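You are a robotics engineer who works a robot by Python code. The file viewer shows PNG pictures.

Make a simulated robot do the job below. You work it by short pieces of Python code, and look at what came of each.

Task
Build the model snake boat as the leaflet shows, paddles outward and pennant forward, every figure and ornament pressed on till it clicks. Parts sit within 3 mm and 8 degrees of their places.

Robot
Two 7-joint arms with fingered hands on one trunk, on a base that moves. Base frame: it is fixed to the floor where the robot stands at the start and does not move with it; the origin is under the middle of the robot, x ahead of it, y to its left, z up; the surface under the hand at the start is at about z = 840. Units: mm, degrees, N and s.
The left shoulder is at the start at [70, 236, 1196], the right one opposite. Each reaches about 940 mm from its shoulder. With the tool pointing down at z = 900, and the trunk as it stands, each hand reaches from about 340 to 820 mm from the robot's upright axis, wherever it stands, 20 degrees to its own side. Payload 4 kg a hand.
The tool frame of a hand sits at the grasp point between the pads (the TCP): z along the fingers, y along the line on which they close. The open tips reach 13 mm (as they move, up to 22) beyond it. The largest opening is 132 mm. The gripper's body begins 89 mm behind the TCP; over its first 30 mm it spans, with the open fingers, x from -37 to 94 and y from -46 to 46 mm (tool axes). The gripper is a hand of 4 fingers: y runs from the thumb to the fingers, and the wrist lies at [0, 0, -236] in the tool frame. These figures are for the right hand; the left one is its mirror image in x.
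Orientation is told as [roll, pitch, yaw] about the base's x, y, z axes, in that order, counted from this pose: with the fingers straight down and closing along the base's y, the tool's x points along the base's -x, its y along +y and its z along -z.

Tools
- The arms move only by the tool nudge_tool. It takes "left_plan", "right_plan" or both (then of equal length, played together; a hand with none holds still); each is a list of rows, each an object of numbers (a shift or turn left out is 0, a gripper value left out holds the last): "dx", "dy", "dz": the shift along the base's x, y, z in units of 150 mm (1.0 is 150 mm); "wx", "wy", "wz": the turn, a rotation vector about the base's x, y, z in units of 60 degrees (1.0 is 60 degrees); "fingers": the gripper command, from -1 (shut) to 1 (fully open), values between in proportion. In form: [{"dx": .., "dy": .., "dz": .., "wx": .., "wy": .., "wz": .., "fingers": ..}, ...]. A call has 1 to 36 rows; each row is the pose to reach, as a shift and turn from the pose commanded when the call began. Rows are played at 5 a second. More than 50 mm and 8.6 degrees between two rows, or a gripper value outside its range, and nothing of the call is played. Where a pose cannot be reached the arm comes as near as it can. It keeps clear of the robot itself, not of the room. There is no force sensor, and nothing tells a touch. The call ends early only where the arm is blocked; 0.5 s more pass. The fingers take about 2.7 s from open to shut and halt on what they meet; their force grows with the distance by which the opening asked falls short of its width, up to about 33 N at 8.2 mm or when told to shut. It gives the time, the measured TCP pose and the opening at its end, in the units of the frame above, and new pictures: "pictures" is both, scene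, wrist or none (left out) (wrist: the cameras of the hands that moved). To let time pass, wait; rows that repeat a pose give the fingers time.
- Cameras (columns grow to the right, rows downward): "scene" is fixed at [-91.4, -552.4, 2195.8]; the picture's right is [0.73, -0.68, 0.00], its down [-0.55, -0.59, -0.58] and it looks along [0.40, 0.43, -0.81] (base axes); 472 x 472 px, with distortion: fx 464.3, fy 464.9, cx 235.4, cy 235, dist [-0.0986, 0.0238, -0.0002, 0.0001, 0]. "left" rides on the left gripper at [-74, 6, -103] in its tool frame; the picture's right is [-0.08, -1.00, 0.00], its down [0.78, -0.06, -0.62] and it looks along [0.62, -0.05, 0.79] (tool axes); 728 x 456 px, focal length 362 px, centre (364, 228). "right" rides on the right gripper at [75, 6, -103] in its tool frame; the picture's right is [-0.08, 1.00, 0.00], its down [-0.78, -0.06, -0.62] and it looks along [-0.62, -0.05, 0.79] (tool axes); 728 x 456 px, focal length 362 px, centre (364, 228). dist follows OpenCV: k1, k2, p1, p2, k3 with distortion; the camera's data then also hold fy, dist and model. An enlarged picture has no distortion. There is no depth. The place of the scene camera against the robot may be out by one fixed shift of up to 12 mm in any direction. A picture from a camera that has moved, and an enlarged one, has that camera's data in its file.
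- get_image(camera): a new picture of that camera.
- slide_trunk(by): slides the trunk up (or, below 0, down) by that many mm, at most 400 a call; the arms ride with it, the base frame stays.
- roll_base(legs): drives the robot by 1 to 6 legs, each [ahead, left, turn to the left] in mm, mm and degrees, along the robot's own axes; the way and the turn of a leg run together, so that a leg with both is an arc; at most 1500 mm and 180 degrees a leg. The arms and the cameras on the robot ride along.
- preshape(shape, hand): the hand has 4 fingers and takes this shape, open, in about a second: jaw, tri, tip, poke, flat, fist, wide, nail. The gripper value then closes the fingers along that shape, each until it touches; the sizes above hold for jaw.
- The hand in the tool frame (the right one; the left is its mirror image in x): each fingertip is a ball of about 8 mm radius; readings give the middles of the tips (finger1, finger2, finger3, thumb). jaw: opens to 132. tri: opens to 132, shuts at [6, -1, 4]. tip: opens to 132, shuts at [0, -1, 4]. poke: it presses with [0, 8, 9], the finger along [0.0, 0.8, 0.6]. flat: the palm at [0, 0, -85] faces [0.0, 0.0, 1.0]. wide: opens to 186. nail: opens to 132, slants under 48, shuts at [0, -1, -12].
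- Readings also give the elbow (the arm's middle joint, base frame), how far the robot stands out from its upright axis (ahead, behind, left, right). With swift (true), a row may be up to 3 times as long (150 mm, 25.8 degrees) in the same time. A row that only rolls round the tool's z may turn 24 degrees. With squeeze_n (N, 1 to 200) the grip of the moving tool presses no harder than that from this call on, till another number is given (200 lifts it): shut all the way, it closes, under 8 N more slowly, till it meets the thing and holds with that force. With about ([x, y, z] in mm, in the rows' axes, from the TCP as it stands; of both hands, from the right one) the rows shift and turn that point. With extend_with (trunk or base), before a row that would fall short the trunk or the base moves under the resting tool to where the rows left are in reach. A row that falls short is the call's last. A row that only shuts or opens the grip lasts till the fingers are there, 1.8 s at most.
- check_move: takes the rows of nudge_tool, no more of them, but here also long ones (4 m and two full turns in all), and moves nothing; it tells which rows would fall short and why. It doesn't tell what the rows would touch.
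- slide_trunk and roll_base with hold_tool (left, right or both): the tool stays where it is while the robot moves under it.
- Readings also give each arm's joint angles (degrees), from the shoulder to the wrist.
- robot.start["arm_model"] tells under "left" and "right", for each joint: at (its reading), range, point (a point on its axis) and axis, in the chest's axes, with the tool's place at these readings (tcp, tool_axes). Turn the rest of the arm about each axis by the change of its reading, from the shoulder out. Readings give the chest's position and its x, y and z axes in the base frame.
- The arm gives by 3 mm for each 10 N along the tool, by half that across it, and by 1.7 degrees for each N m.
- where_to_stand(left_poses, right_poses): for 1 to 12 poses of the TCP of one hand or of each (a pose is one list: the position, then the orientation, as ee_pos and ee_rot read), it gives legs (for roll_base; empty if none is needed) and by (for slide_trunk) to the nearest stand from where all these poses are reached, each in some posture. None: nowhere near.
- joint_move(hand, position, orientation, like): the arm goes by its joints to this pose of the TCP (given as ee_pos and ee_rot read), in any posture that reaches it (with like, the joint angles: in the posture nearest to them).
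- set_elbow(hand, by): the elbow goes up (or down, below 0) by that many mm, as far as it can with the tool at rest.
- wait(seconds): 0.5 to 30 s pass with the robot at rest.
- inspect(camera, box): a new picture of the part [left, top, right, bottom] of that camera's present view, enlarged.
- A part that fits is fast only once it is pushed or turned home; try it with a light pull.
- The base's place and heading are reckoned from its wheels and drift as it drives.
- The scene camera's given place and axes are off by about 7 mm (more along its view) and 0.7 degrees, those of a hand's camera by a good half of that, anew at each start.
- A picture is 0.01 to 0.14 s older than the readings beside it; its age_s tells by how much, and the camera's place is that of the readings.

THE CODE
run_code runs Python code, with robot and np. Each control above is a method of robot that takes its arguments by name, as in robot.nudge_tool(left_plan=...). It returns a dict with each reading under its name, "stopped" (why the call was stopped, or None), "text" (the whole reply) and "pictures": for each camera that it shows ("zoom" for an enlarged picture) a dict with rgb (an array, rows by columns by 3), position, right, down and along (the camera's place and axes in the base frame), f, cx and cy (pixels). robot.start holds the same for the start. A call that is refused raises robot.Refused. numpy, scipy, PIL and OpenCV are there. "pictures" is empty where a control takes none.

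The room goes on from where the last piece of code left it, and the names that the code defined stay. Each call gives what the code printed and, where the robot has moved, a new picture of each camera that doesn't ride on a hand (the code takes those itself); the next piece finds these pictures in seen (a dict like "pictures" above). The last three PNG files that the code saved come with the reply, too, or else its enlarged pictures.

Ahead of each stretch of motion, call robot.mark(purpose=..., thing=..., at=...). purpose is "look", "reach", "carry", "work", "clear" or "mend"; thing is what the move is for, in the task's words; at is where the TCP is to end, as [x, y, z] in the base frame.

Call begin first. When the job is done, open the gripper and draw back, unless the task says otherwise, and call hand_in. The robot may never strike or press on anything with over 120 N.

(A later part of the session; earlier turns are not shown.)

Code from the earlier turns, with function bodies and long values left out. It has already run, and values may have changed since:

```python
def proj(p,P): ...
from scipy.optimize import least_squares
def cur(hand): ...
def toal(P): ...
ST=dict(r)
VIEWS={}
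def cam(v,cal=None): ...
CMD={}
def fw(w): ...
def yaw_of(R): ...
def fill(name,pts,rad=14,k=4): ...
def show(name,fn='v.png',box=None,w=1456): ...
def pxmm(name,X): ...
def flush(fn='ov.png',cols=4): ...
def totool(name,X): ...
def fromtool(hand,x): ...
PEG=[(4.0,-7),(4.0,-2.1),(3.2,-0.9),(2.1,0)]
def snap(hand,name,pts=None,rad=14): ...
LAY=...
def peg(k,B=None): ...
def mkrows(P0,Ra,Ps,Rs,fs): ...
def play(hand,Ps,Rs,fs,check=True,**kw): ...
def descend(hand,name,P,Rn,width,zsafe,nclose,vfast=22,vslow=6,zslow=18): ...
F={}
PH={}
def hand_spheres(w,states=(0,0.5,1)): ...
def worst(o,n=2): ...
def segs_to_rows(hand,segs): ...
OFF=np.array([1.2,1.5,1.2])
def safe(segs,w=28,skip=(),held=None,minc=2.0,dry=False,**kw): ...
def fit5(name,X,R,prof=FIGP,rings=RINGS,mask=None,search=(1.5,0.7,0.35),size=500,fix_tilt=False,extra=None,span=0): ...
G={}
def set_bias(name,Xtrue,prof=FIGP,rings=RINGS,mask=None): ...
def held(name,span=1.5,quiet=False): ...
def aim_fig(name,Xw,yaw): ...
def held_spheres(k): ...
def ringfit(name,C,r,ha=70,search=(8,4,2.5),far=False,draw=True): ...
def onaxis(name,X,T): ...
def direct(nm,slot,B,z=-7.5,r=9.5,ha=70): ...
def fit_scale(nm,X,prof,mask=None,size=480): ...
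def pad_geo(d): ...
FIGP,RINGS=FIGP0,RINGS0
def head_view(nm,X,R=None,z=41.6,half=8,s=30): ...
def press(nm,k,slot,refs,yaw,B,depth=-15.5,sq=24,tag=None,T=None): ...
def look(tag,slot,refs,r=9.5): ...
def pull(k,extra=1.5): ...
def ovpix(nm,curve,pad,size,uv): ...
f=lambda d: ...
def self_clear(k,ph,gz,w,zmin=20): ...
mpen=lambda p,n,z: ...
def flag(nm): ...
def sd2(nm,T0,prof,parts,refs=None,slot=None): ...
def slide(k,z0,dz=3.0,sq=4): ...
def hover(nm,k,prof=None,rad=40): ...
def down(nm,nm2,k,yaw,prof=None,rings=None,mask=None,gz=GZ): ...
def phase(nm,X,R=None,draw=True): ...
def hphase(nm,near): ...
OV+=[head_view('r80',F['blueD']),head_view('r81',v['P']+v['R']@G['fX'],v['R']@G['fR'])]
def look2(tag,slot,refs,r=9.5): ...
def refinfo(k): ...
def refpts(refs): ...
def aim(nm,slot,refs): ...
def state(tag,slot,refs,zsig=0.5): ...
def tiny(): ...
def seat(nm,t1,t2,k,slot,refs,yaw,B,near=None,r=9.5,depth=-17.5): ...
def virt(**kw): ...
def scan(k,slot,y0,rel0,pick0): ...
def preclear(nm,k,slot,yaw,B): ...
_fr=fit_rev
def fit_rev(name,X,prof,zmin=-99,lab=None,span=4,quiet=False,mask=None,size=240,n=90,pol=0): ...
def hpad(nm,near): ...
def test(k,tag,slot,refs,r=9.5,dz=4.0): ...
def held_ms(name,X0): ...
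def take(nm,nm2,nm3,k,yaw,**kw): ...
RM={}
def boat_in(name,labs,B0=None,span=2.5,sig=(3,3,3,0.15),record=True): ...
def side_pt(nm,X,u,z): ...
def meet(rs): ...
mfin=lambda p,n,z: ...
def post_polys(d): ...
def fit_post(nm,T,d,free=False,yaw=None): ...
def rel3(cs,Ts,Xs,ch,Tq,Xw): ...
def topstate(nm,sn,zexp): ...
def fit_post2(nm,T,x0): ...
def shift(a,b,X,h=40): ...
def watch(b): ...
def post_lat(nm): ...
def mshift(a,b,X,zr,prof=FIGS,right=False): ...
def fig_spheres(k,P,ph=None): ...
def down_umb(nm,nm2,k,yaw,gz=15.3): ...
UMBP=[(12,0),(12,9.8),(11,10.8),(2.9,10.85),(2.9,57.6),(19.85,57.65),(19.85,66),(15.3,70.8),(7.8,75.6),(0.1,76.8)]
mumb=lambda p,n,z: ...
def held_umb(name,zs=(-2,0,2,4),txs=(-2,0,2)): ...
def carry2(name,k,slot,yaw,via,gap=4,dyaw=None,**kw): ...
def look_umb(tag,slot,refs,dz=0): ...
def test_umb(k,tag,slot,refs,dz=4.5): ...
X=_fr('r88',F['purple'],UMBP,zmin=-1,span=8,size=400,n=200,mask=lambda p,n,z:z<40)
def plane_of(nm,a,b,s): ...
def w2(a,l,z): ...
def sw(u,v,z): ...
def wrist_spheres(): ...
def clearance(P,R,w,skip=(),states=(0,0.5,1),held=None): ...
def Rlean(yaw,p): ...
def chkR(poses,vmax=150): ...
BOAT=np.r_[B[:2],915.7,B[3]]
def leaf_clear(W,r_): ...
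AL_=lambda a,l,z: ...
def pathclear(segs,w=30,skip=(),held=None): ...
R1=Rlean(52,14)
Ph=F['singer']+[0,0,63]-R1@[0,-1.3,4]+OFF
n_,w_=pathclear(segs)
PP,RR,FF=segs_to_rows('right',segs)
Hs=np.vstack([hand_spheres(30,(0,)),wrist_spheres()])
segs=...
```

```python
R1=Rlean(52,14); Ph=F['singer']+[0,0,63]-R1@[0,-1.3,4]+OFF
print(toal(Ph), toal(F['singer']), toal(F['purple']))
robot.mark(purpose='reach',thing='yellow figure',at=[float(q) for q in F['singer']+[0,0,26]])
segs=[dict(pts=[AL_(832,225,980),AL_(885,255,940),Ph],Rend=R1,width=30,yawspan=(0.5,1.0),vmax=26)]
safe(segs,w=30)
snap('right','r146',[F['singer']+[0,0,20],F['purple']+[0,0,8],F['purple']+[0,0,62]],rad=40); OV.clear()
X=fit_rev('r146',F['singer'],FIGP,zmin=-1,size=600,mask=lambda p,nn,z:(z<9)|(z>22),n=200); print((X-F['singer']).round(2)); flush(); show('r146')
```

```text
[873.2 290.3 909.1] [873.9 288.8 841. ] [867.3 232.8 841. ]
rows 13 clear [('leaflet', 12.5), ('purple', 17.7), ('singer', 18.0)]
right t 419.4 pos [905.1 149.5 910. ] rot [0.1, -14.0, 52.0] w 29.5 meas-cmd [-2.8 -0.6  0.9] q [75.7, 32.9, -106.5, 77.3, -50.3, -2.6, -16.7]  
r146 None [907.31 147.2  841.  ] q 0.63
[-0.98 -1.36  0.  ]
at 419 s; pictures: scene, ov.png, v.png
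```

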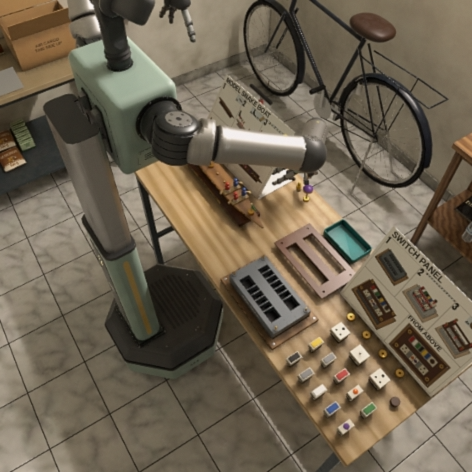

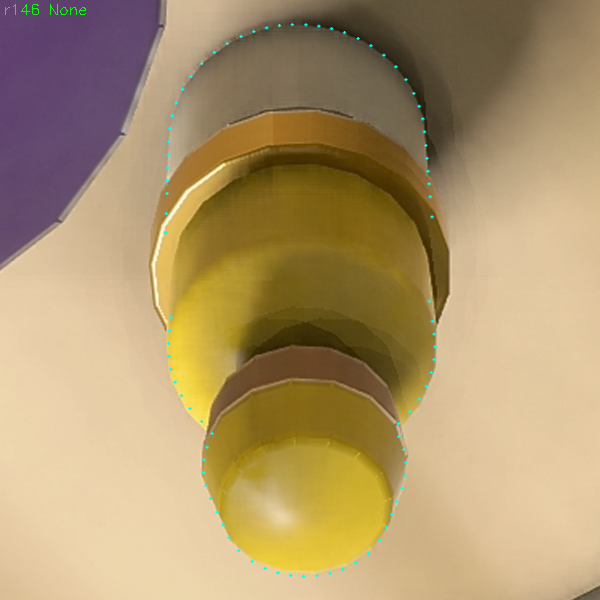

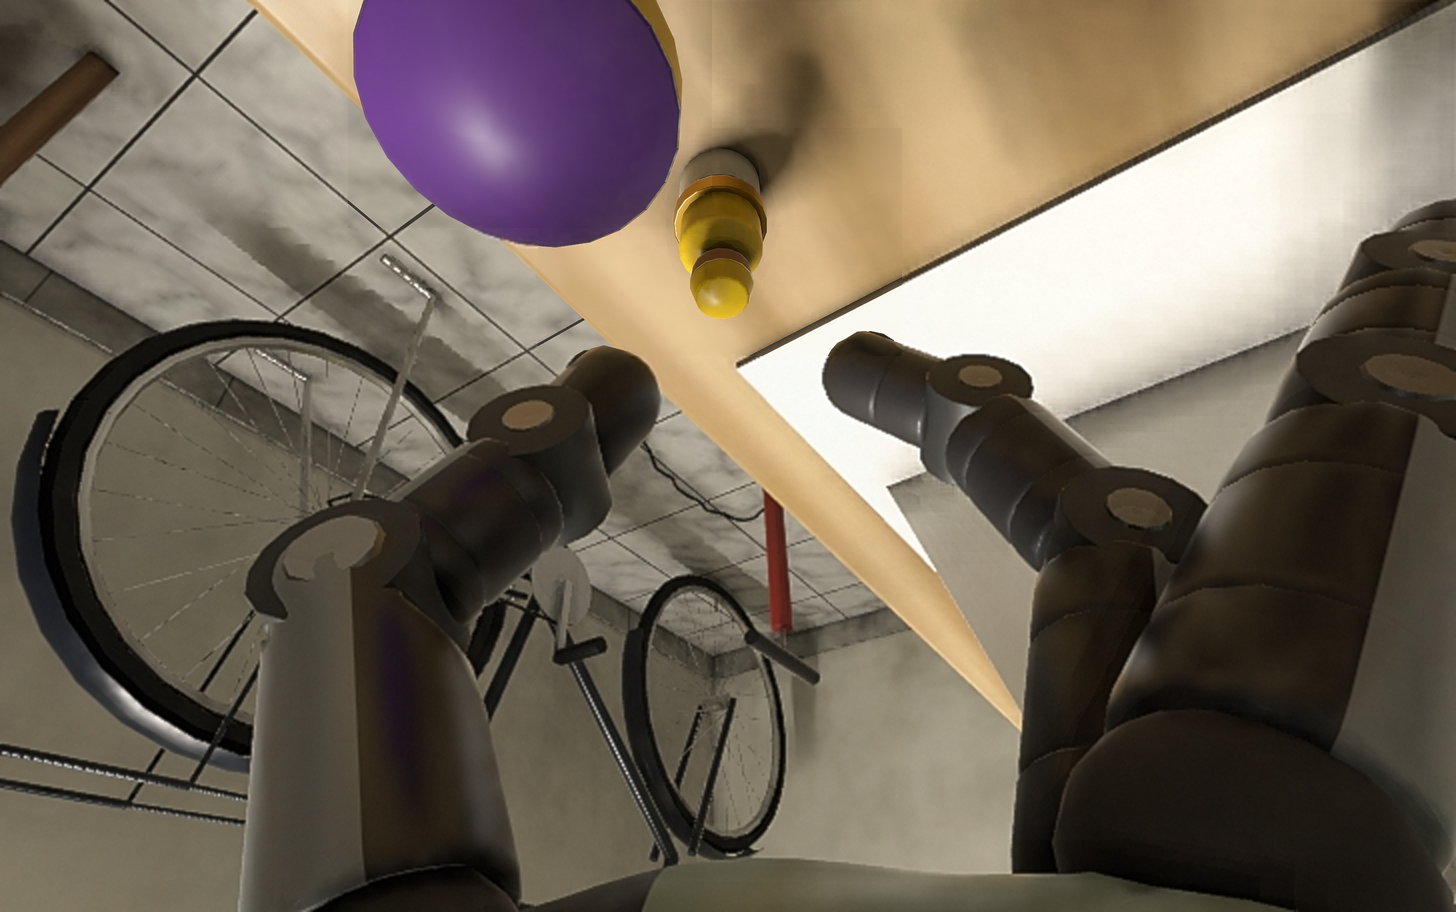

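```python
F['singer']=X; OV.clear()
for r_,z in [(10.5,11),(10.5,12),(10.5,14.5),(10.5,15.5)]:
    Y,rr,q=ringfit('r146',X+[0,0,z],r_,60,search=(8,4,2.5)); dz,s,lat=onaxis('r146',Y,X); print(r_,z,'-> z %.2f r %.2f lat %.2f q %.2f'%(dz,rr*s,lat,q))
flush()
fit_scale('r146',X,FIGP,mask=lambda p,nn,z:(z<9)|(z>22)); OV.clear()
Xp=fit_rev('r146',F['purple'],UMBP,zmin=55,size=600,n=200,mask=lambda p,nn,z:p[:,1]>20); print(Xp-F['purple']); flush('ov2.png')
```

```text
10.5 11 -> z 12.53 r 10.29 lat -0.02 q 0.42
10.5 12 -> z 12.52 r 10.28 lat -0.02 q 0.22
10.5 14.5 -> z 12.58 r 10.32 lat -0.00 q 0.24
10.5 15.5 -> z 16.70 r 10.37 lat 0.09 q 0.36
r146 [0.162 0.119 0.982 1.012] 0.4
r146 None [892.    92.77 841.  ] q 0.70
[-1.02414285 -1.46047962  0.        ]
at 419 s; pictures: ov.png, ov2.png
```

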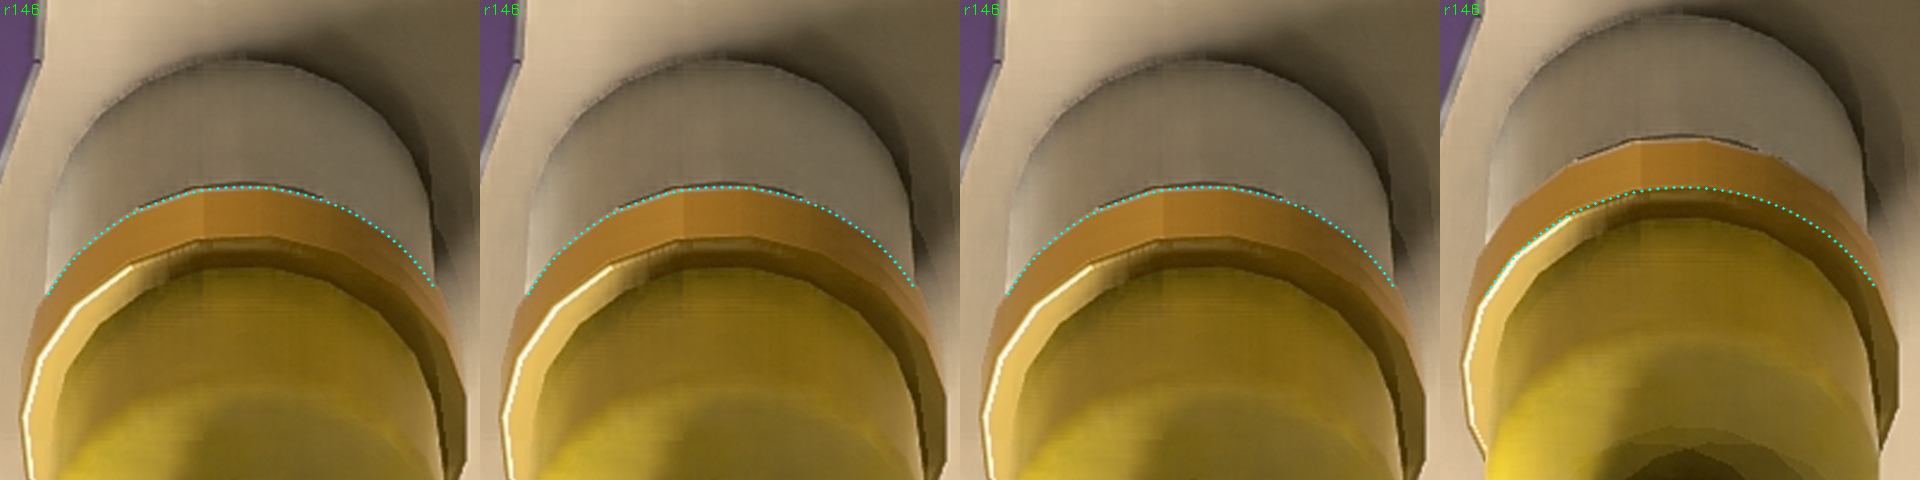

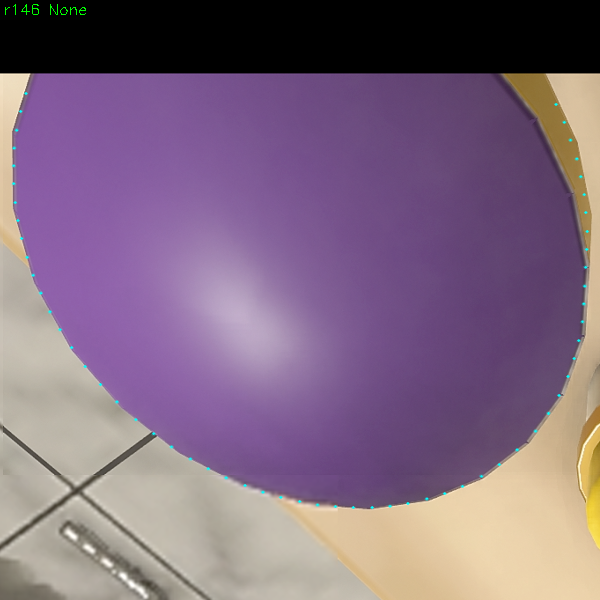

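```python
F['purple']=Xp
v=VIEWS['r146']; R1=Rlean(52,14); Pt=F['singer']+[0,0,22.0]-R1@[0,-1.3,4]; Rn=R1@v['R'].T@v['cmd'][1]
print('at the pinch',worst(clearance(Pt,R1,30,('singer',)),3), 'singer',worst(clearance(Pt,R1,30,(),states=(0,)),3))
assert min(clearance(Pt,R1,30,('singer',)).values())>4
descend('right','r146',Pt,Rn,None,v['cmd'][0][2]-4,1,vfast=16,vslow=7,zslow=12)
snap('right','r147',[F['singer']+[0,0,20]],rad=30); OV.clear()
msing=lambda p,nn,z:(z<9)|(z>26)
X2=fit_rev('r147',F['singer'],FIGP,zmin=-1,size=400,mask=msing,n=200); F['singer']=X2
SINR=[(10.3,12.5,50),(10.35,16.6,45),(6.5,37.5,75),(5.3,41.6,85)]
set_bias('r147',X2,FIGP,SINR,mask=msing); print('pinch point in the tool',totool('r147',X2+[0,0,22]).round(2)); flush(); show('r147',box=[220,60,520,300],w=1000)
```

```text
at the pinch [('purple', 13.9), ('leaflet', 15.6), ('plinth', 86.9)] singer [('singer', 3.9), ('purple', 13.9), ('leaflet', 24.8)]
right t 420.9 pos [907.4 146.8 864.8] rot [0.2, -14.0, 52.0] w 29.5 meas-cmd [-1.1 -1.  -1.5] q [71.4, 30.0, -107.5, 70.4, -46.2, -1.7, -20.2]  
r147 None [908.5 146.5 841. ] q 0.60
bias [-1.83  0.07  1.55] [-0.4  -0.85] at [ 6.01 -1.53 23.22]
pinch point in the tool [ 0.68 -1.46  1.88]
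at 421 s; pictures: scene, ov.png, v.png
```

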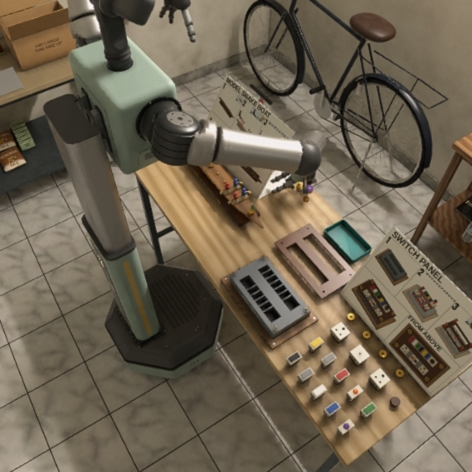

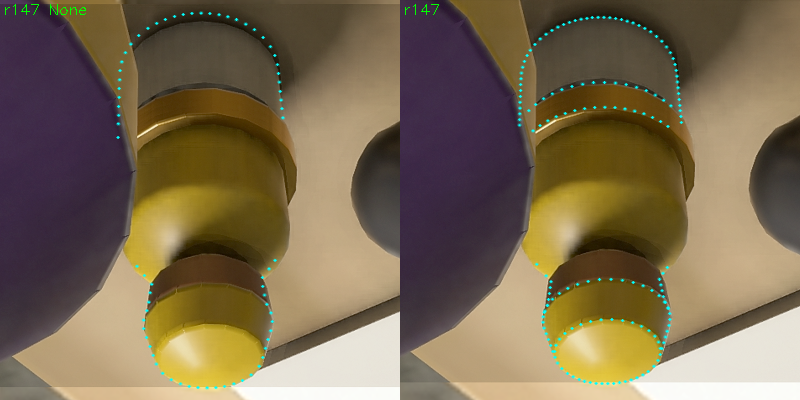

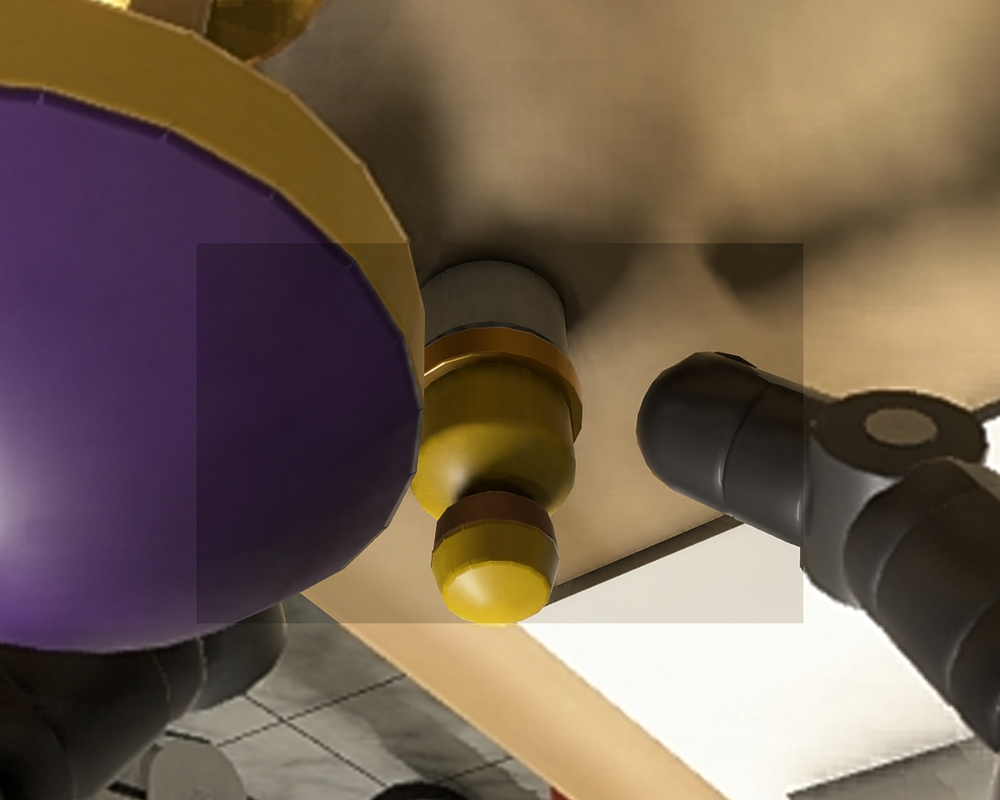

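```python
OV.clear(); c=cam('r147'); ub=proj(c,F['singer']+[0,0,10]); print(ub,pxmm('r147',F['singer']))
mocc=lambda p,nn,z:((z<9)&(p[:,0]>ub[0]-6.0*pxmm('r147',F['singer'])))|((z>19)&(z<26)&(nn[:,0]>0.5))|(z>32)
X2=fit_rev('r147',X,FIGP,zmin=-1,size=500,mask=mocc,n=200,span=1.5); print((X2-X).round(2))
X3=fit_rev('r147',X,FIGP,zmin=-1,size=500,mask=lambda p,nn,z:((z<9)&(p[:,0]>ub[0]-6.0*pxmm('r147',F['singer']))),n=300,span=1.5); print((X3-X).round(2))
for r_,z in [(10.3,12.5),(10.35,16.6)]:
    Y,rr,q=ringfit('r147',X3+[0,0,z],r_,35,search=(8,4,2.5)); dz,s,lat=onaxis('r147',Y,X3); print(r_,z,'-> z %.2f r %.2f lat %.2f q %.2f'%(dz,rr*s,lat,q))
print(totool('r147',X3+[0,0,22]),totool('r147',X2+[0,0,22])); flush()
```

```text
[1464.66538297  687.97838803] 9.947194035899523
r147 None [908.49 146.52 841.  ] q 0.73
[ 1.17 -0.67  0.  ]
r147 None [909.21 147.47 841.  ] q 0.01
[1.9  0.27 0.  ]
10.3 12.5 -> z 11.99 r 9.95 lat 0.22 q 0.39
10.35 16.6 -> z 16.55 r 10.38 lat 0.02 q 0.26
[-0.4928172  -1.42368417  2.1695429 ] [ 0.66243656 -1.43239029  1.88081292]
at 421 s; pictures: ov.png
```

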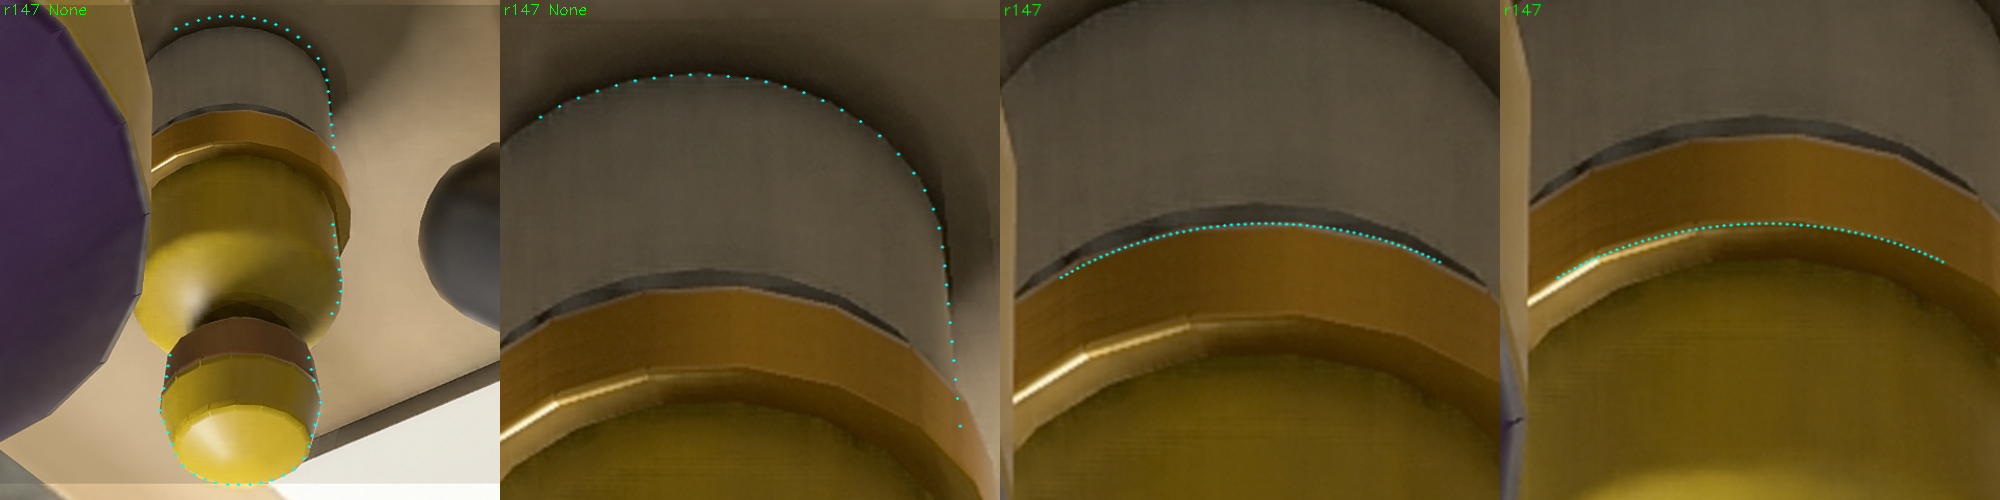

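```python
OV.clear()
SINR2=[(10.35,16.6,35),(6.5,37.5,75),(5.3,41.6,85)]
Xa,Ra,q=fit5('r147',X3,np.eye(3),FIGP,SINR2,mask=mocc,fix_tilt=True,size=500); print(Xa.round(2),q,totool('r147',Xa+[0,0,22]).round(2))
Xb,Rb,q=fit5('r146',X,np.eye(3),FIGP,SINR2,mask=lambda p,nn,z:(z<9)|(z>22),fix_tilt=True,size=500); print(Xb.round(2),q)
flush(); print(ST['right_fingertips'], cur('right'))
```

```text
[910.11 148.77 839.06] 0.7287620139340106 [-1.55 -1.33  4.43]
[907.69 147.59 840.04] 0.7087054242929285
[[23.6, 100.5, -9.8], [0.4, 23.1, 5.4], [-22.3, 98.6, -9.1], [0.6, -24.4, 2.6]] (array([907.4, 146.8, 864.8]), array([[-0.5973737 , -0.78852586,  0.14619041],
       [-0.76460347,  0.61499228,  0.19278495],
       [-0.2419219 ,  0.00338696, -0.97028981]]))
at 421 s; pictures: ov.png
```

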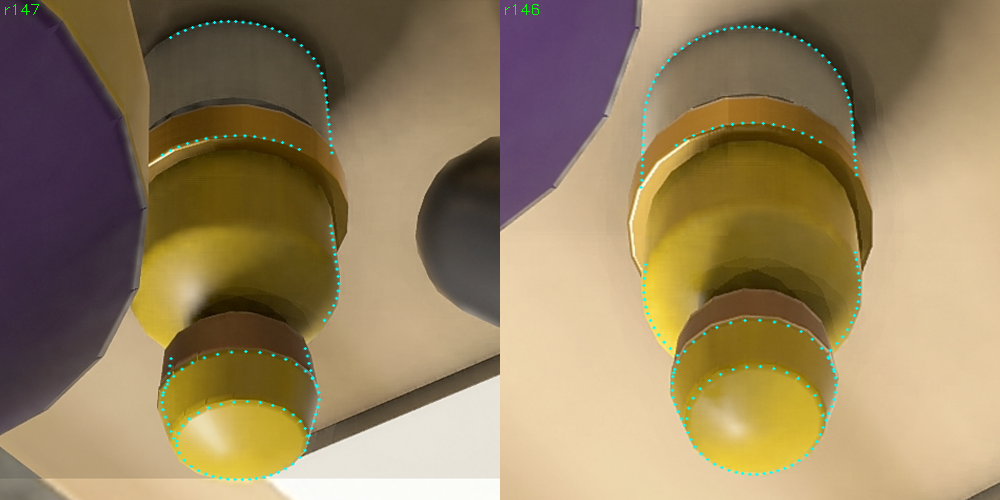

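```python
OV.clear(); F['singer']=X3; G['ph']=None; PH['singer']=None
mocc2=lambda p,nn,z:((z<9)&(p[:,0]>ub[0]-6.0*pxmm('r147',F['singer'])))|(z>32)
set_bias('r147',X3,FIGP,SINR2,mask=mocc2)
P,R=CMD['right']; play('right',[P+[0,0,1.0]]*4,[R]*4,[fw(0)]*4,check=False,squeeze_n=18); print(ST['right_fingertips'])
snap('right','r148',[F['singer']+[0,0,20]],rad=30); held('r148',span=2); flush(); show('r148',box=[220,60,520,300],w=1000)
```

```text
bias [-0.59  0.04  1.06] [-0.47 -0.96] at [ 4.84 -1.49 23.51]
right t 422.2 pos [907.4 146.9 866.7] rot [0.2, -14.0, 51.9] w 14.5 meas-cmd [-1.1 -0.9 -0.6] q [71.5, 30.1, -107.5, 70.6, -46.3, -1.8, -20.1]  
[[22.9, 97.2, -7.4], [0.2, 13.7, 5.7], [-23.2, 97.3, -8.1], [-0.4, -16.6, 2.8]]
r148 held at [ 5.32 -2.09 23.79] axis tilt (tool x,y) [-13.95   0.75] q 0.61 world [909.25 146.41 842.43]
at 422 s; pictures: scene, ov.png, v.png
```

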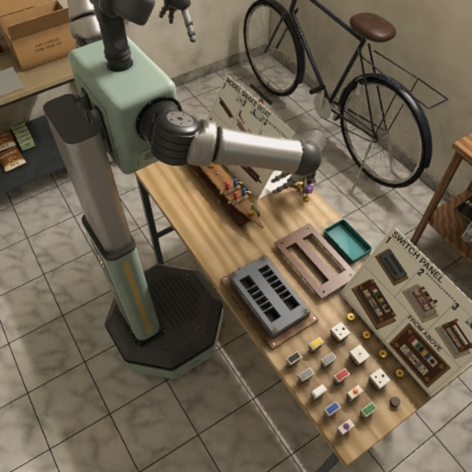

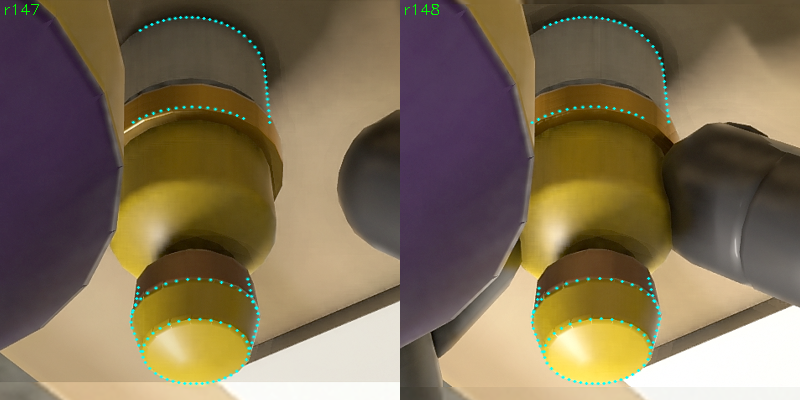

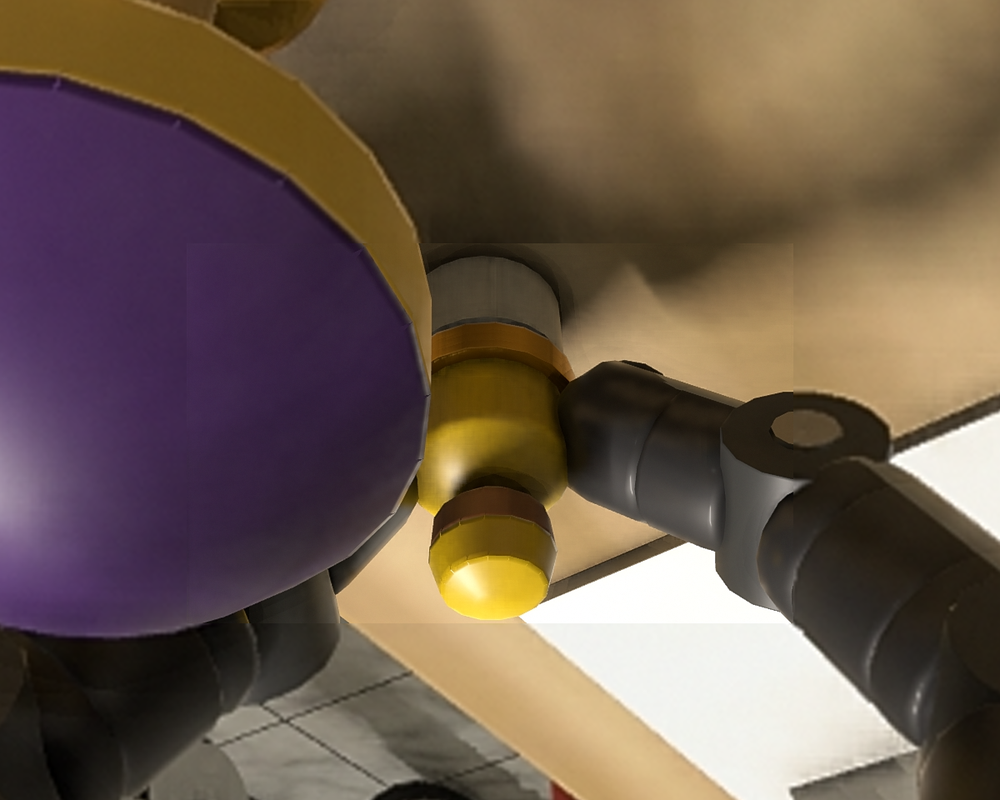

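```python
print(LAY, toal(peg('sin')), toal(peg('pur')))
for y in (60,70,75,80,85,90): print(y,end=' '); preclear('r148','singer','sin',y,BOAT)
P=CMD['right'][0]; print(toal(P))
via=[P+[0,0,22],P+[0,0,48],AL_(882,268,948),AL_(835,240,985),AL_(750,250,1000),AL_(668,330,1005),AL_(640,440,1000)]
for y in (70,80):
    Pn,Rn=aim_fig('r148',peg('sin')+[0,0,4],y); print(toal(Pn))
    carry2('r148','singer','sin',y,via,dry=True)
```

```text
{'pen': (0, -230, -9), 'b4n': (-18, -155, 0), 'b4f': (18, -155, 0), 'b3n': (-18, -100, 0), 'b3f': (18, -100, 0), 'pur': (0, -50, -9), 'sin': (0, 0, -9), 'pin': (0, 50, -9), 'b2n': (-18, 100, 0), 'b2f': (18, 100, 0), 'b1n': (-18, 155, 0), 'b1f': (18, 155, 0), 's2': (0, 195, 0), 's1': (0, 230, 0), 'top': (0, 294.5, 111)} [628.  487.6 906.7] [627.3 437.6 906.7]
60 at the press [('hull', 9.3), ('pink', 26.4), ('pegs', 35.6)]
70 at the press [('hull', 9.3), ('pink', 29.6), ('redD', 36.3)]
75 at the press [('hull', 9.3), ('pink', 31.0), ('redD', 36.0)]
80 at the press [('hull', 9.3), ('pink', 31.2), ('redD', 37.0)]
85 at the press [('hull', 9.3), ('pink', 29.9), ('blueC', 38.0)]
90 at the press [('hull', 9.3), ('pink', 28.2), ('blueC', 36.4)]
[874.2 288.1 867.3]
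[627.3 488.2 935.6]
rows 23 clear [('leaflet', 2.0), ('hull', 5.4), ('purple', 13.1)]
[627.4 487.8 935.6]
rows 23 clear [('leaflet', 2.3), ('hull', 5.4), ('purple', 13.1)]
at 422 s; pictures: none, as the robot has not moved
```

```python
def rowsclear(segs,w,skip,held=None):
    PP,RR,FF=segs_to_rows('right',segs)
    for P_,R_ in zip(PP,RR): print(toal(P_),round(yaw_of(R_),1),worst(clearance(P_-OFF,R_,w,skip,held=held),2))
    return PP,RR,FF
Pn,Rn=aim_fig('r148',peg('sin')+[0,0,4],72); Pn=Pn-(VIEWS['r148']['cmd'][0]-VIEWS['r148']['P'])+OFF
P=CMD['right'][0]
via=[P+[0,0,22],P+[0,0,46],AL_(880,268,945),AL_(830,245,985),AL_(740,290,1003),AL_(655,400,1003)]
s=dict(pts=via+[Pn+[0,0,34],Pn],Rend=Rn,yawspan=(0.35,0.85),vmax=32,wmax=8.4)
PP,RR,FF=rowsclear([s],16.5,('singer','sin'),held_spheres('singer'))
P0_,Ra=CMD['right']; print(robot.check_move(right_plan=mkrows(P0_,Ra,PP,RR,FF))['text'][:300])
```

```text
[874.2 288.1 872.5] 52.1 [('purple', 13.1), ('leaflet', 19.9)]
[874.2 288.1 887.9] 52.1 [('purple', 14.2), ('leaflet', 22.5)]
[874.2 288.1 912.3] 52.1 [('leaflet', 13.8), ('purple', 20.7)]
[878.1 275.5 934.8] 52.1 [('leaflet', 10.2), ('purple', 14.8)]
[877.5 263.6 953.7] 52.1 [('leaflet', 1.2), ('purple', 18.2)]
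[858.4 253.3 971. ] 52.1 [('leaflet', 5.8), ('purple', 25.4)]
[833.6 245.7 983.6] 52.1 [('leaflet', 22.0), ('purple', 42.9)]
[812.1 246.3 990.8] 52.1 [('leaflet', 30.6), ('purple', 61.0)]
[788.1 256.2 996.7] 53.2 [('leaflet', 45.8), ('pennant', 69.3)]
[ 764.2  271.4 1001. ] 55.1 [('leaflet', 54.6), ('blueD', 59.2)]
[ 742.9  287.6 1003. ] 57.1 [('blueD', 46.3), ('leaflet', 46.7)]
[ 724.5  303.7 1003. ] 59.0 [('blueD', 36.1), ('leaflet', 45.5)]
[ 706.3  322.4 1003. ] 61.0 [('blueD', 34.8), ('redC', 35.5)]
[ 689.  343. 1003.] 62.9 [('redC', 32.9), ('blueD', 42.3)]
[ 673.5  364.9 1003. ] 64.9 [('blueC', 36.1), ('blueD', 39.2)]
[ 660.7  387.2 1003. ] 66.8 [('blueC', 22.7), ('redD', 39.4)]
[ 651.1  410.5 1002.5] 68.8 [('blueC', 24.7), ('redD', 42.9)]
[641.3 440.1 997.5] 70.7 [('blueC', 42.4), ('redD', 51.0)]
[632.8 468.8 988.3] 72.0 [('pink', 40.9), ('pegs', 56.1)]
[627.7 486.9 976.1] 72.0 [('pink', 23.1), ('hull', 45.2)]
[627.2 489.  959.6] 72.0 [('pink', 20.8), ('hull', 28.8)]
[627.2 489.  942.4] 72.0 [('hull', 11.5), ('pink', 26.3)]
[627.2 489.  936.3] 72.0 [('hull', 5.4), ('pink', 28.8)]
every row is in reach
right fingertips at the last pose, as now bent (base frame): [[594.0, 391.0, 938.0], [682.0, 389.0, 931.0], [608.0, 433.0, 950.0], [710.0, 380.0, 933.0]]
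at 422 s; pictures: scene
```

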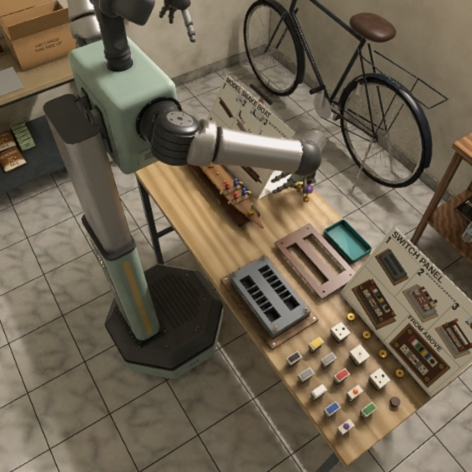

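```python
via=[P+[0,0,22],P+[0,0,44],AL_(882,264,937),AL_(872,238,958),AL_(825,232,982),AL_(735,295,1003),AL_(655,400,1003)]
s=dict(pts=via+[Pn+[0,0,34],Pn],Rend=Rn,yawspan=(0.35,0.85),vmax=32,wmax=8.4)
PP,RR,FF=rowsclear([s],16.5,('singer','sin'),held_spheres('singer'))
safe([s],w=16.5,skip=('singer','sin'),held=held_spheres('singer'),dry=True)
```

```text
[874.2 288.1 872.4] 52.1 [('purple', 13.1), ('leaflet', 19.8)]
[874.2 288.1 887.6] 52.1 [('purple', 14.2), ('leaflet', 22.6)]
[874.2 288.1 911.6] 52.1 [('leaflet', 14.0), ('purple', 20.5)]
[879.9 272.4 930.2] 52.1 [('purple', 11.3), ('leaflet', 14.1)]
[880.5 250.7 946.5] 52.1 [('purple', 6.5), ('leaflet', 13.8)]
[868.7 237.5 960.8] 52.1 [('purple', 11.0), ('leaflet', 20.8)]
[846.1 234.4 973.6] 52.1 [('purple', 27.3), ('leaflet', 27.9)]
[822.6 231.9 982.8] 52.1 [('leaflet', 37.4), ('purple', 47.3)]
[801.7 237.2 989.8] 52.5 [('leaflet', 43.6), ('purple', 66.1)]
[780.3 251.5 995.9] 54.3 [('leaflet', 54.9), ('pennant', 61.1)]
[ 759.5  270.4 1000.5] 56.2 [('leaflet', 56.5), ('pennant', 56.6)]
[ 740.3  289.8 1002.9] 58.0 [('blueD', 44.9), ('leaflet', 46.2)]
[ 722.6  307.3 1003. ] 59.9 [('blueD', 35.2), ('leaflet', 44.3)]
[ 704.9  326.2 1003. ] 61.8 [('redC', 34.7), ('blueD', 35.1)]
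[ 687.8  346.3 1003. ] 63.6 [('redC', 33.5), ('blueD', 42.0)]
[ 672.5  367.3 1003. ] 65.5 [('blueC', 34.4), ('redD', 39.1)]
[ 660.   388.9 1003. ] 67.3 [('blueC', 22.3), ('redD', 39.7)]
[ 650.5  412.1 1002.3] 69.2 [('blueC', 25.3), ('redD', 42.9)]
[640.9 441.6 997.1] 71.1 [('blueC', 43.6), ('redD', 51.7)]
[632.6 469.7 987.9] 72.0 [('pink', 40.0), ('pegs', 56.1)]
[627.7 487.1 975.8] 72.0 [('pink', 23.0), ('hull', 44.9)]
[627.2 489.  959.4] 72.0 [('pink', 20.9), ('hull', 28.5)]
[627.2 489.  942.3] 72.0 [('hull', 11.4), ('pink', 26.4)]
[627.2 489.  936.3] 72.0 [('hull', 5.4), ('pink', 28.8)]
rows 24 clear [('hull', 5.4), ('purple', 5.7), ('leaflet', 11.2)]
at 422 s; pictures: none, as the robot has not moved
```

```python
via=[P+[0,0,22],P+[0,0,44],AL_(880,266,941),AL_(870,240,963),AL_(823,236,985),AL_(735,295,1003),AL_(655,400,1003)]
s=dict(pts=via+[Pn+[0,0,34],Pn],Rend=Rn,yawspan=(0.35,0.85),vmax=32,wmax=8.4)
robot.mark(purpose='carry',thing='yellow figure',at=[float(q) for q in Pn-OFF-[0,0,11]])
safe([s],w=16.5,skip=('singer','sin'),held=held_spheres('singer'),minc=4)
G['mask']=lambda p,nn,z:(z<9)|(z>32); G['rings']=[(10.35,16.6,40),(6.5,37.5,75),(5.3,41.6,85)]
snap('right','r149',[fromtool('right',G['X']-[0,0,20])]+refpts(['pur','redD','blueC']),rad=26); OV.clear(); held('r149'); flush(); show('r149')
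for k in ['pur','sin']: print(k,proj(cam('r149'),peg(k))/4)
for k in ['redD','blueC','pink','redB','blueB']: print(k,proj(cam('r149'),F[k]+[0,0,10])/4)
```

```text
rows 24 clear [('hull', 5.4), ('leaflet', 7.8), ('purple', 9.3)]
right t 428.1 pos [694.3 383.2 935.5] rot [0.5, -14.1, 72.1] w 14.2 meas-cmd [-1.6 -1.7 -0.8] q [73.6, 17.2, -108.5, 112.2, -58.6, -25.5, 7.3]  
r149 held at [ 5.43 -2.15 23.34] axis tilt (tool x,y) [-14.31   2.42] q 0.62 world [695.98 383.52 911.36]
pur [326.50001964  22.95302486]
sin [362.27391915 148.76574037]
redD [ 339.02588279 -275.97007008]
blueC [ 152.14308578 -205.14328165]
pink [383.60212552 226.53584216]
redB [428.58657451 283.97967063]
blueB [369.64846224 291.56788879]
at 428 s; pictures: scene, ov.png, v.png
```

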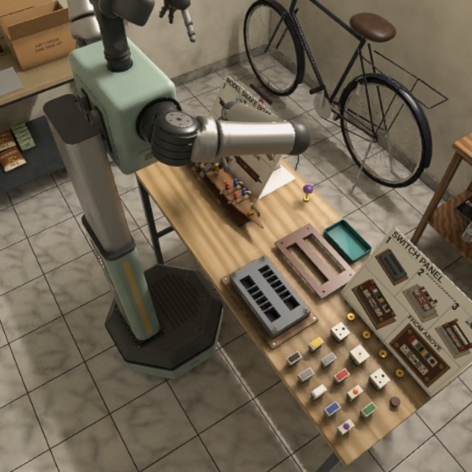

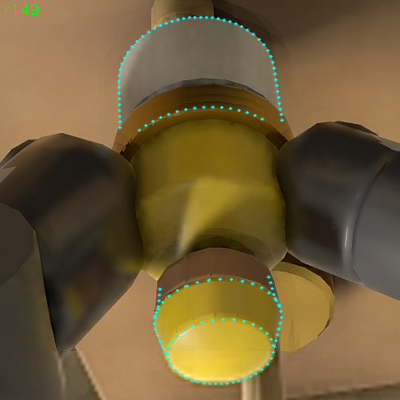

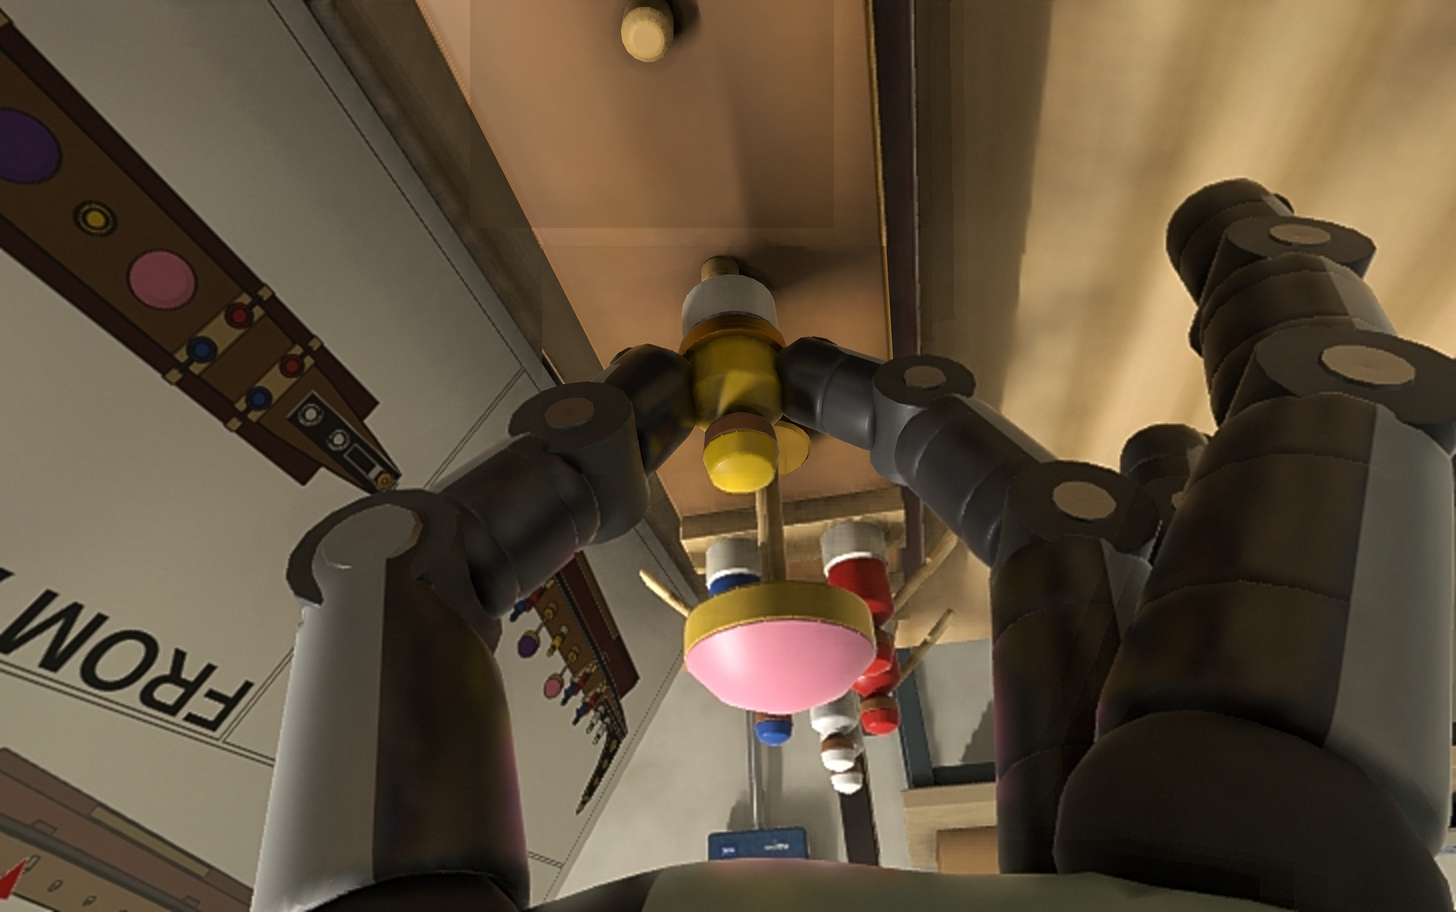

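```python
OV.clear(); print(PEG)
RM['sin']=lambda p,nn,z:z<-4.0
B=boat_in('r149',['pur','sin'],span=3.5,sig=(3,3,1.0,0.15)); v=VIEWS['r149']; print('fig - peg',(v['P']+v['R']@G['X']-peg('sin',B)).round(2))
fill('r149',[F['pink']+[0,0,62],F['redB']+[0,0,10]],rad=30)
Xk=peg('pin',B)-[0,0,6.8]
Xa,Ra,q=fit5('r149',Xk,np.eye(3),UMBP,[(19.85,57.7,60),(19.85,66,75)],mask=lambda p,n,z:(z>57),fix_tilt=True,span=2); print('pink',(Xa-Xk).round(2),q)
Y,rr,q=ringfit('r149',v['P']+v['R']@G['X'],9.5,70,search=(8,4,2.5)); print((Y-(v['P']+v['R']@G['X'])).round(2),rr,q)
flush()
```

```text
[(4.0, -7), (4.0, -2.1), (3.2, -0.9), (2.1, 0)]
r149 boat [696.13 379.84 922.56 -10.48] d [-0.47 -3.53  6.86 -0.61] {'pur': 0.3, 'sin': 0.4}
fig - peg [-0.14  3.68 -2.2 ]
pink [ 1.4   4.15 -0.05] 0.4808480473112752
[-0.19  0.04  0.  ] 9.408338877222993 0.23864739453550404
at 428 s; pictures: ov.png
```

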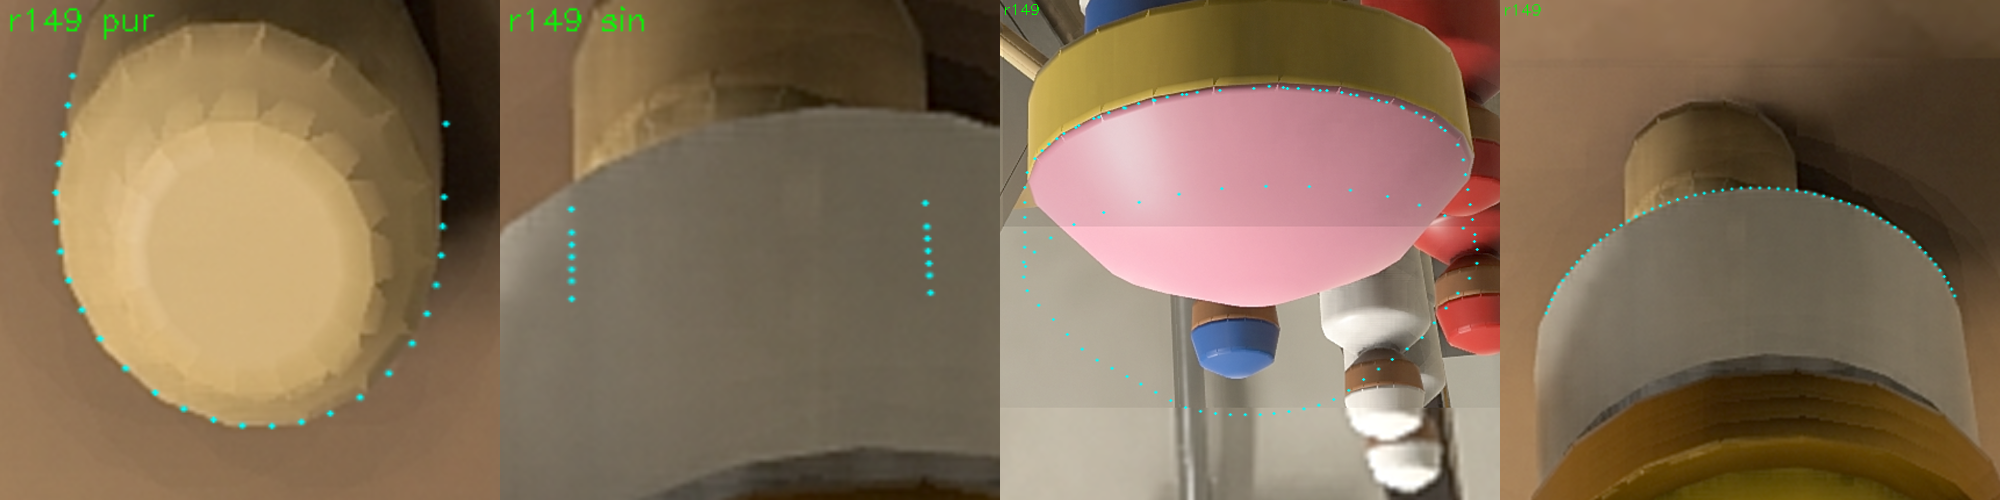

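```python
OV.clear(); del RM['sin']; nm='r149'; c=cam(nm)
Xp_=_fr(nm,peg('pur'),PEG,zmin=-6.5,span=3,size=400,n=120)
Xs_=_fr(nm,peg('sin'),PEG,zmin=-99,span=2.5,size=400,n=200,mask=lambda p,nn,z:z<-4.5)
print((Xp_-peg('pur')).round(2),(Xs_-peg('sin')).round(2),'spacing',np.linalg.norm(Xs_-Xp_))
Xk=peg('pin')-[0,0,6.8]
Xa,Ra,q=fit5(nm,Xk,np.eye(3),UMBP,[(19.85,57.7,60),(19.85,66,75)],mask=lambda p,n,z:(z>57),fix_tilt=True,span=2); print('pink',(Xa-Xk).round(2),q)
ob={'pur':proj(c,Xp_),'sin':proj(c,Xs_-[0,0,7])}
f=lambda B:np.r_[proj(c,peg('pur',B))-ob['pur'],proj(c,peg('sin',B)-[0,0,7])-ob['sin'],(B-BOAT)/[3,3,0.5,0.15]]
B=least_squares(f,BOAT).x; print(B.round(2),(B-BOAT).round(2),f(B).round(1)); print('fig - peg',(v['P']+v['R']@G['X']-peg('sin',B)).round(2))
flush()
```

```text
r149 None [688.59 333.04 906.7 ] q 0.17
r149 None [696.85 381.86 906.7 ] q 0.38
[ 0.57 -1.07  0.  ] [ 0.26 -1.5   0.  ] spacing 49.516788270652974
pink [ 0.39 -0.4  -1.06] 0.6347368011472296
[697.17 382.56 914.92  -9.74] [ 0.58 -0.81 -0.78  0.13] [ 0.3 -0.7 -0.5  1.3  0.2 -0.3 -1.6  0.9]
fig - peg [-1.19  0.97  5.45]
at 428 s; pictures: ov.png
```

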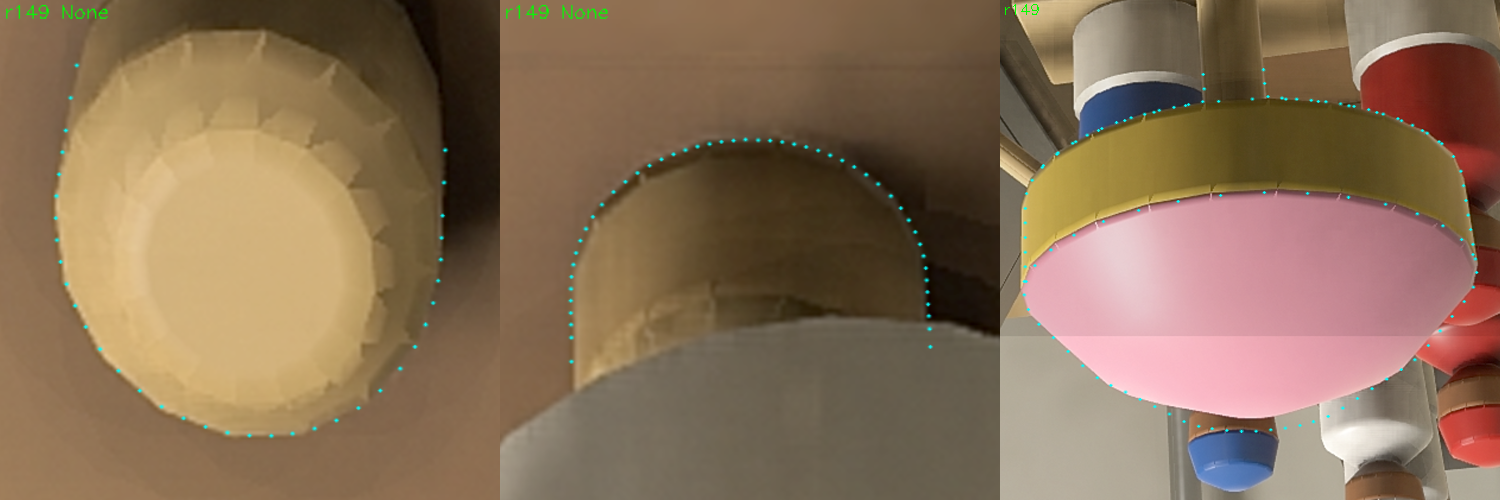

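```python
PKB=Xa-(peg('pin',B)-[0,0,6.8]); print(PKB)
def look_s(tag,dz=0):
    G['fX']=G['fX']+[0,0,dz]; G['X']=G['X']+[0,0,dz]
    snap('right',tag,[fromtool('right',G['X']-[0,0,20]),F['pink']+[0,0,62],peg('pur')],rad=30); OV.clear(); held(tag,span=2)
    B0=G['B']; Xk=peg('pin',B0)-[0,0,6.8]+PKB
    Xa,Ra,q=fit5(tag,Xk,np.eye(3),UMBP,[(19.85,57.7,60),(19.85,66,75)],mask=lambda p,n,z:(z>57),fix_tilt=True,span=2,size=400); print('pink',(Xa-Xk).round(2),round(q,2))
    Bn=B0+np.r_[Xa-Xk,0]; v=VIEWS[tag]; e=v['P']+v['R']@G['X']-peg('sin',Bn); G['d']=e[2]
    print('   part - peg',e.round(2),'tilt in world',np.degrees((v['R']@G['ax'])[:2]).round(2),'cmd depth',round((CMD['right'][0]-G['P0'])[2],2),'force ~%.0f N'%((-7-(G['X0z']-G['X'][2])-(CMD['right'][0]-G['P0'])[2])/0.3))
    direct(tag,'sin',Bn,-6.7,9.5); return Bn
Pn,Rn=aim_fig('r149',peg('sin',B),72); G.update(P0=Pn,R0=Rn,B=B,X0z=G['X'][2])
hz=Rn[:,2]*[1,1,0]; hz/=np.linalg.norm(hz)
robot.mark(purpose='work',thing='yellow figure',at=[float(q) for q in Pn-OFF+[0,0,-7.5]])
zs=[1.5,-0.5,-2.5,-4.5,-7,-10,-13,-17.5]
play('right',[Pn+[0,0,z]+hz*max(0,-7-z)/10.5*0.9 for z in zs],[Rn]*len(zs),[None]*len(zs),squeeze_n=28)
Bn=look_s('r150'); flush(); show('r150',box=[220,60,520,380],w=800)
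```

```text
[-0.07671651  0.39092178 -0.27399238]
right t 430.0 pos [696.  383.4 924.1] rot [2.3, -14.5, 71.8] w 15.1 meas-cmd [-2.  -1.1 10.7] q [72.0, 17.9, -108.7, 109.0, -56.2, -23.5, 3.3]  
r150 held at [ 5.77 -1.57 21.43] axis tilt (tool x,y) [-14.77   2.95] q 0.62 world [696.58 382.82 901.22]
pink [-0.36  1.1   1.4 ] 0.7
   part - peg [-0.24 -0.83 -6.09] tilt in world [-0.57  0.61] cmd depth -17.5 force ~29 N
   bottom edge: depth -7.02 r 9.53 lat 0.06 q 0.06
at 430 s; pictures: scene, ov.png, v.png
```

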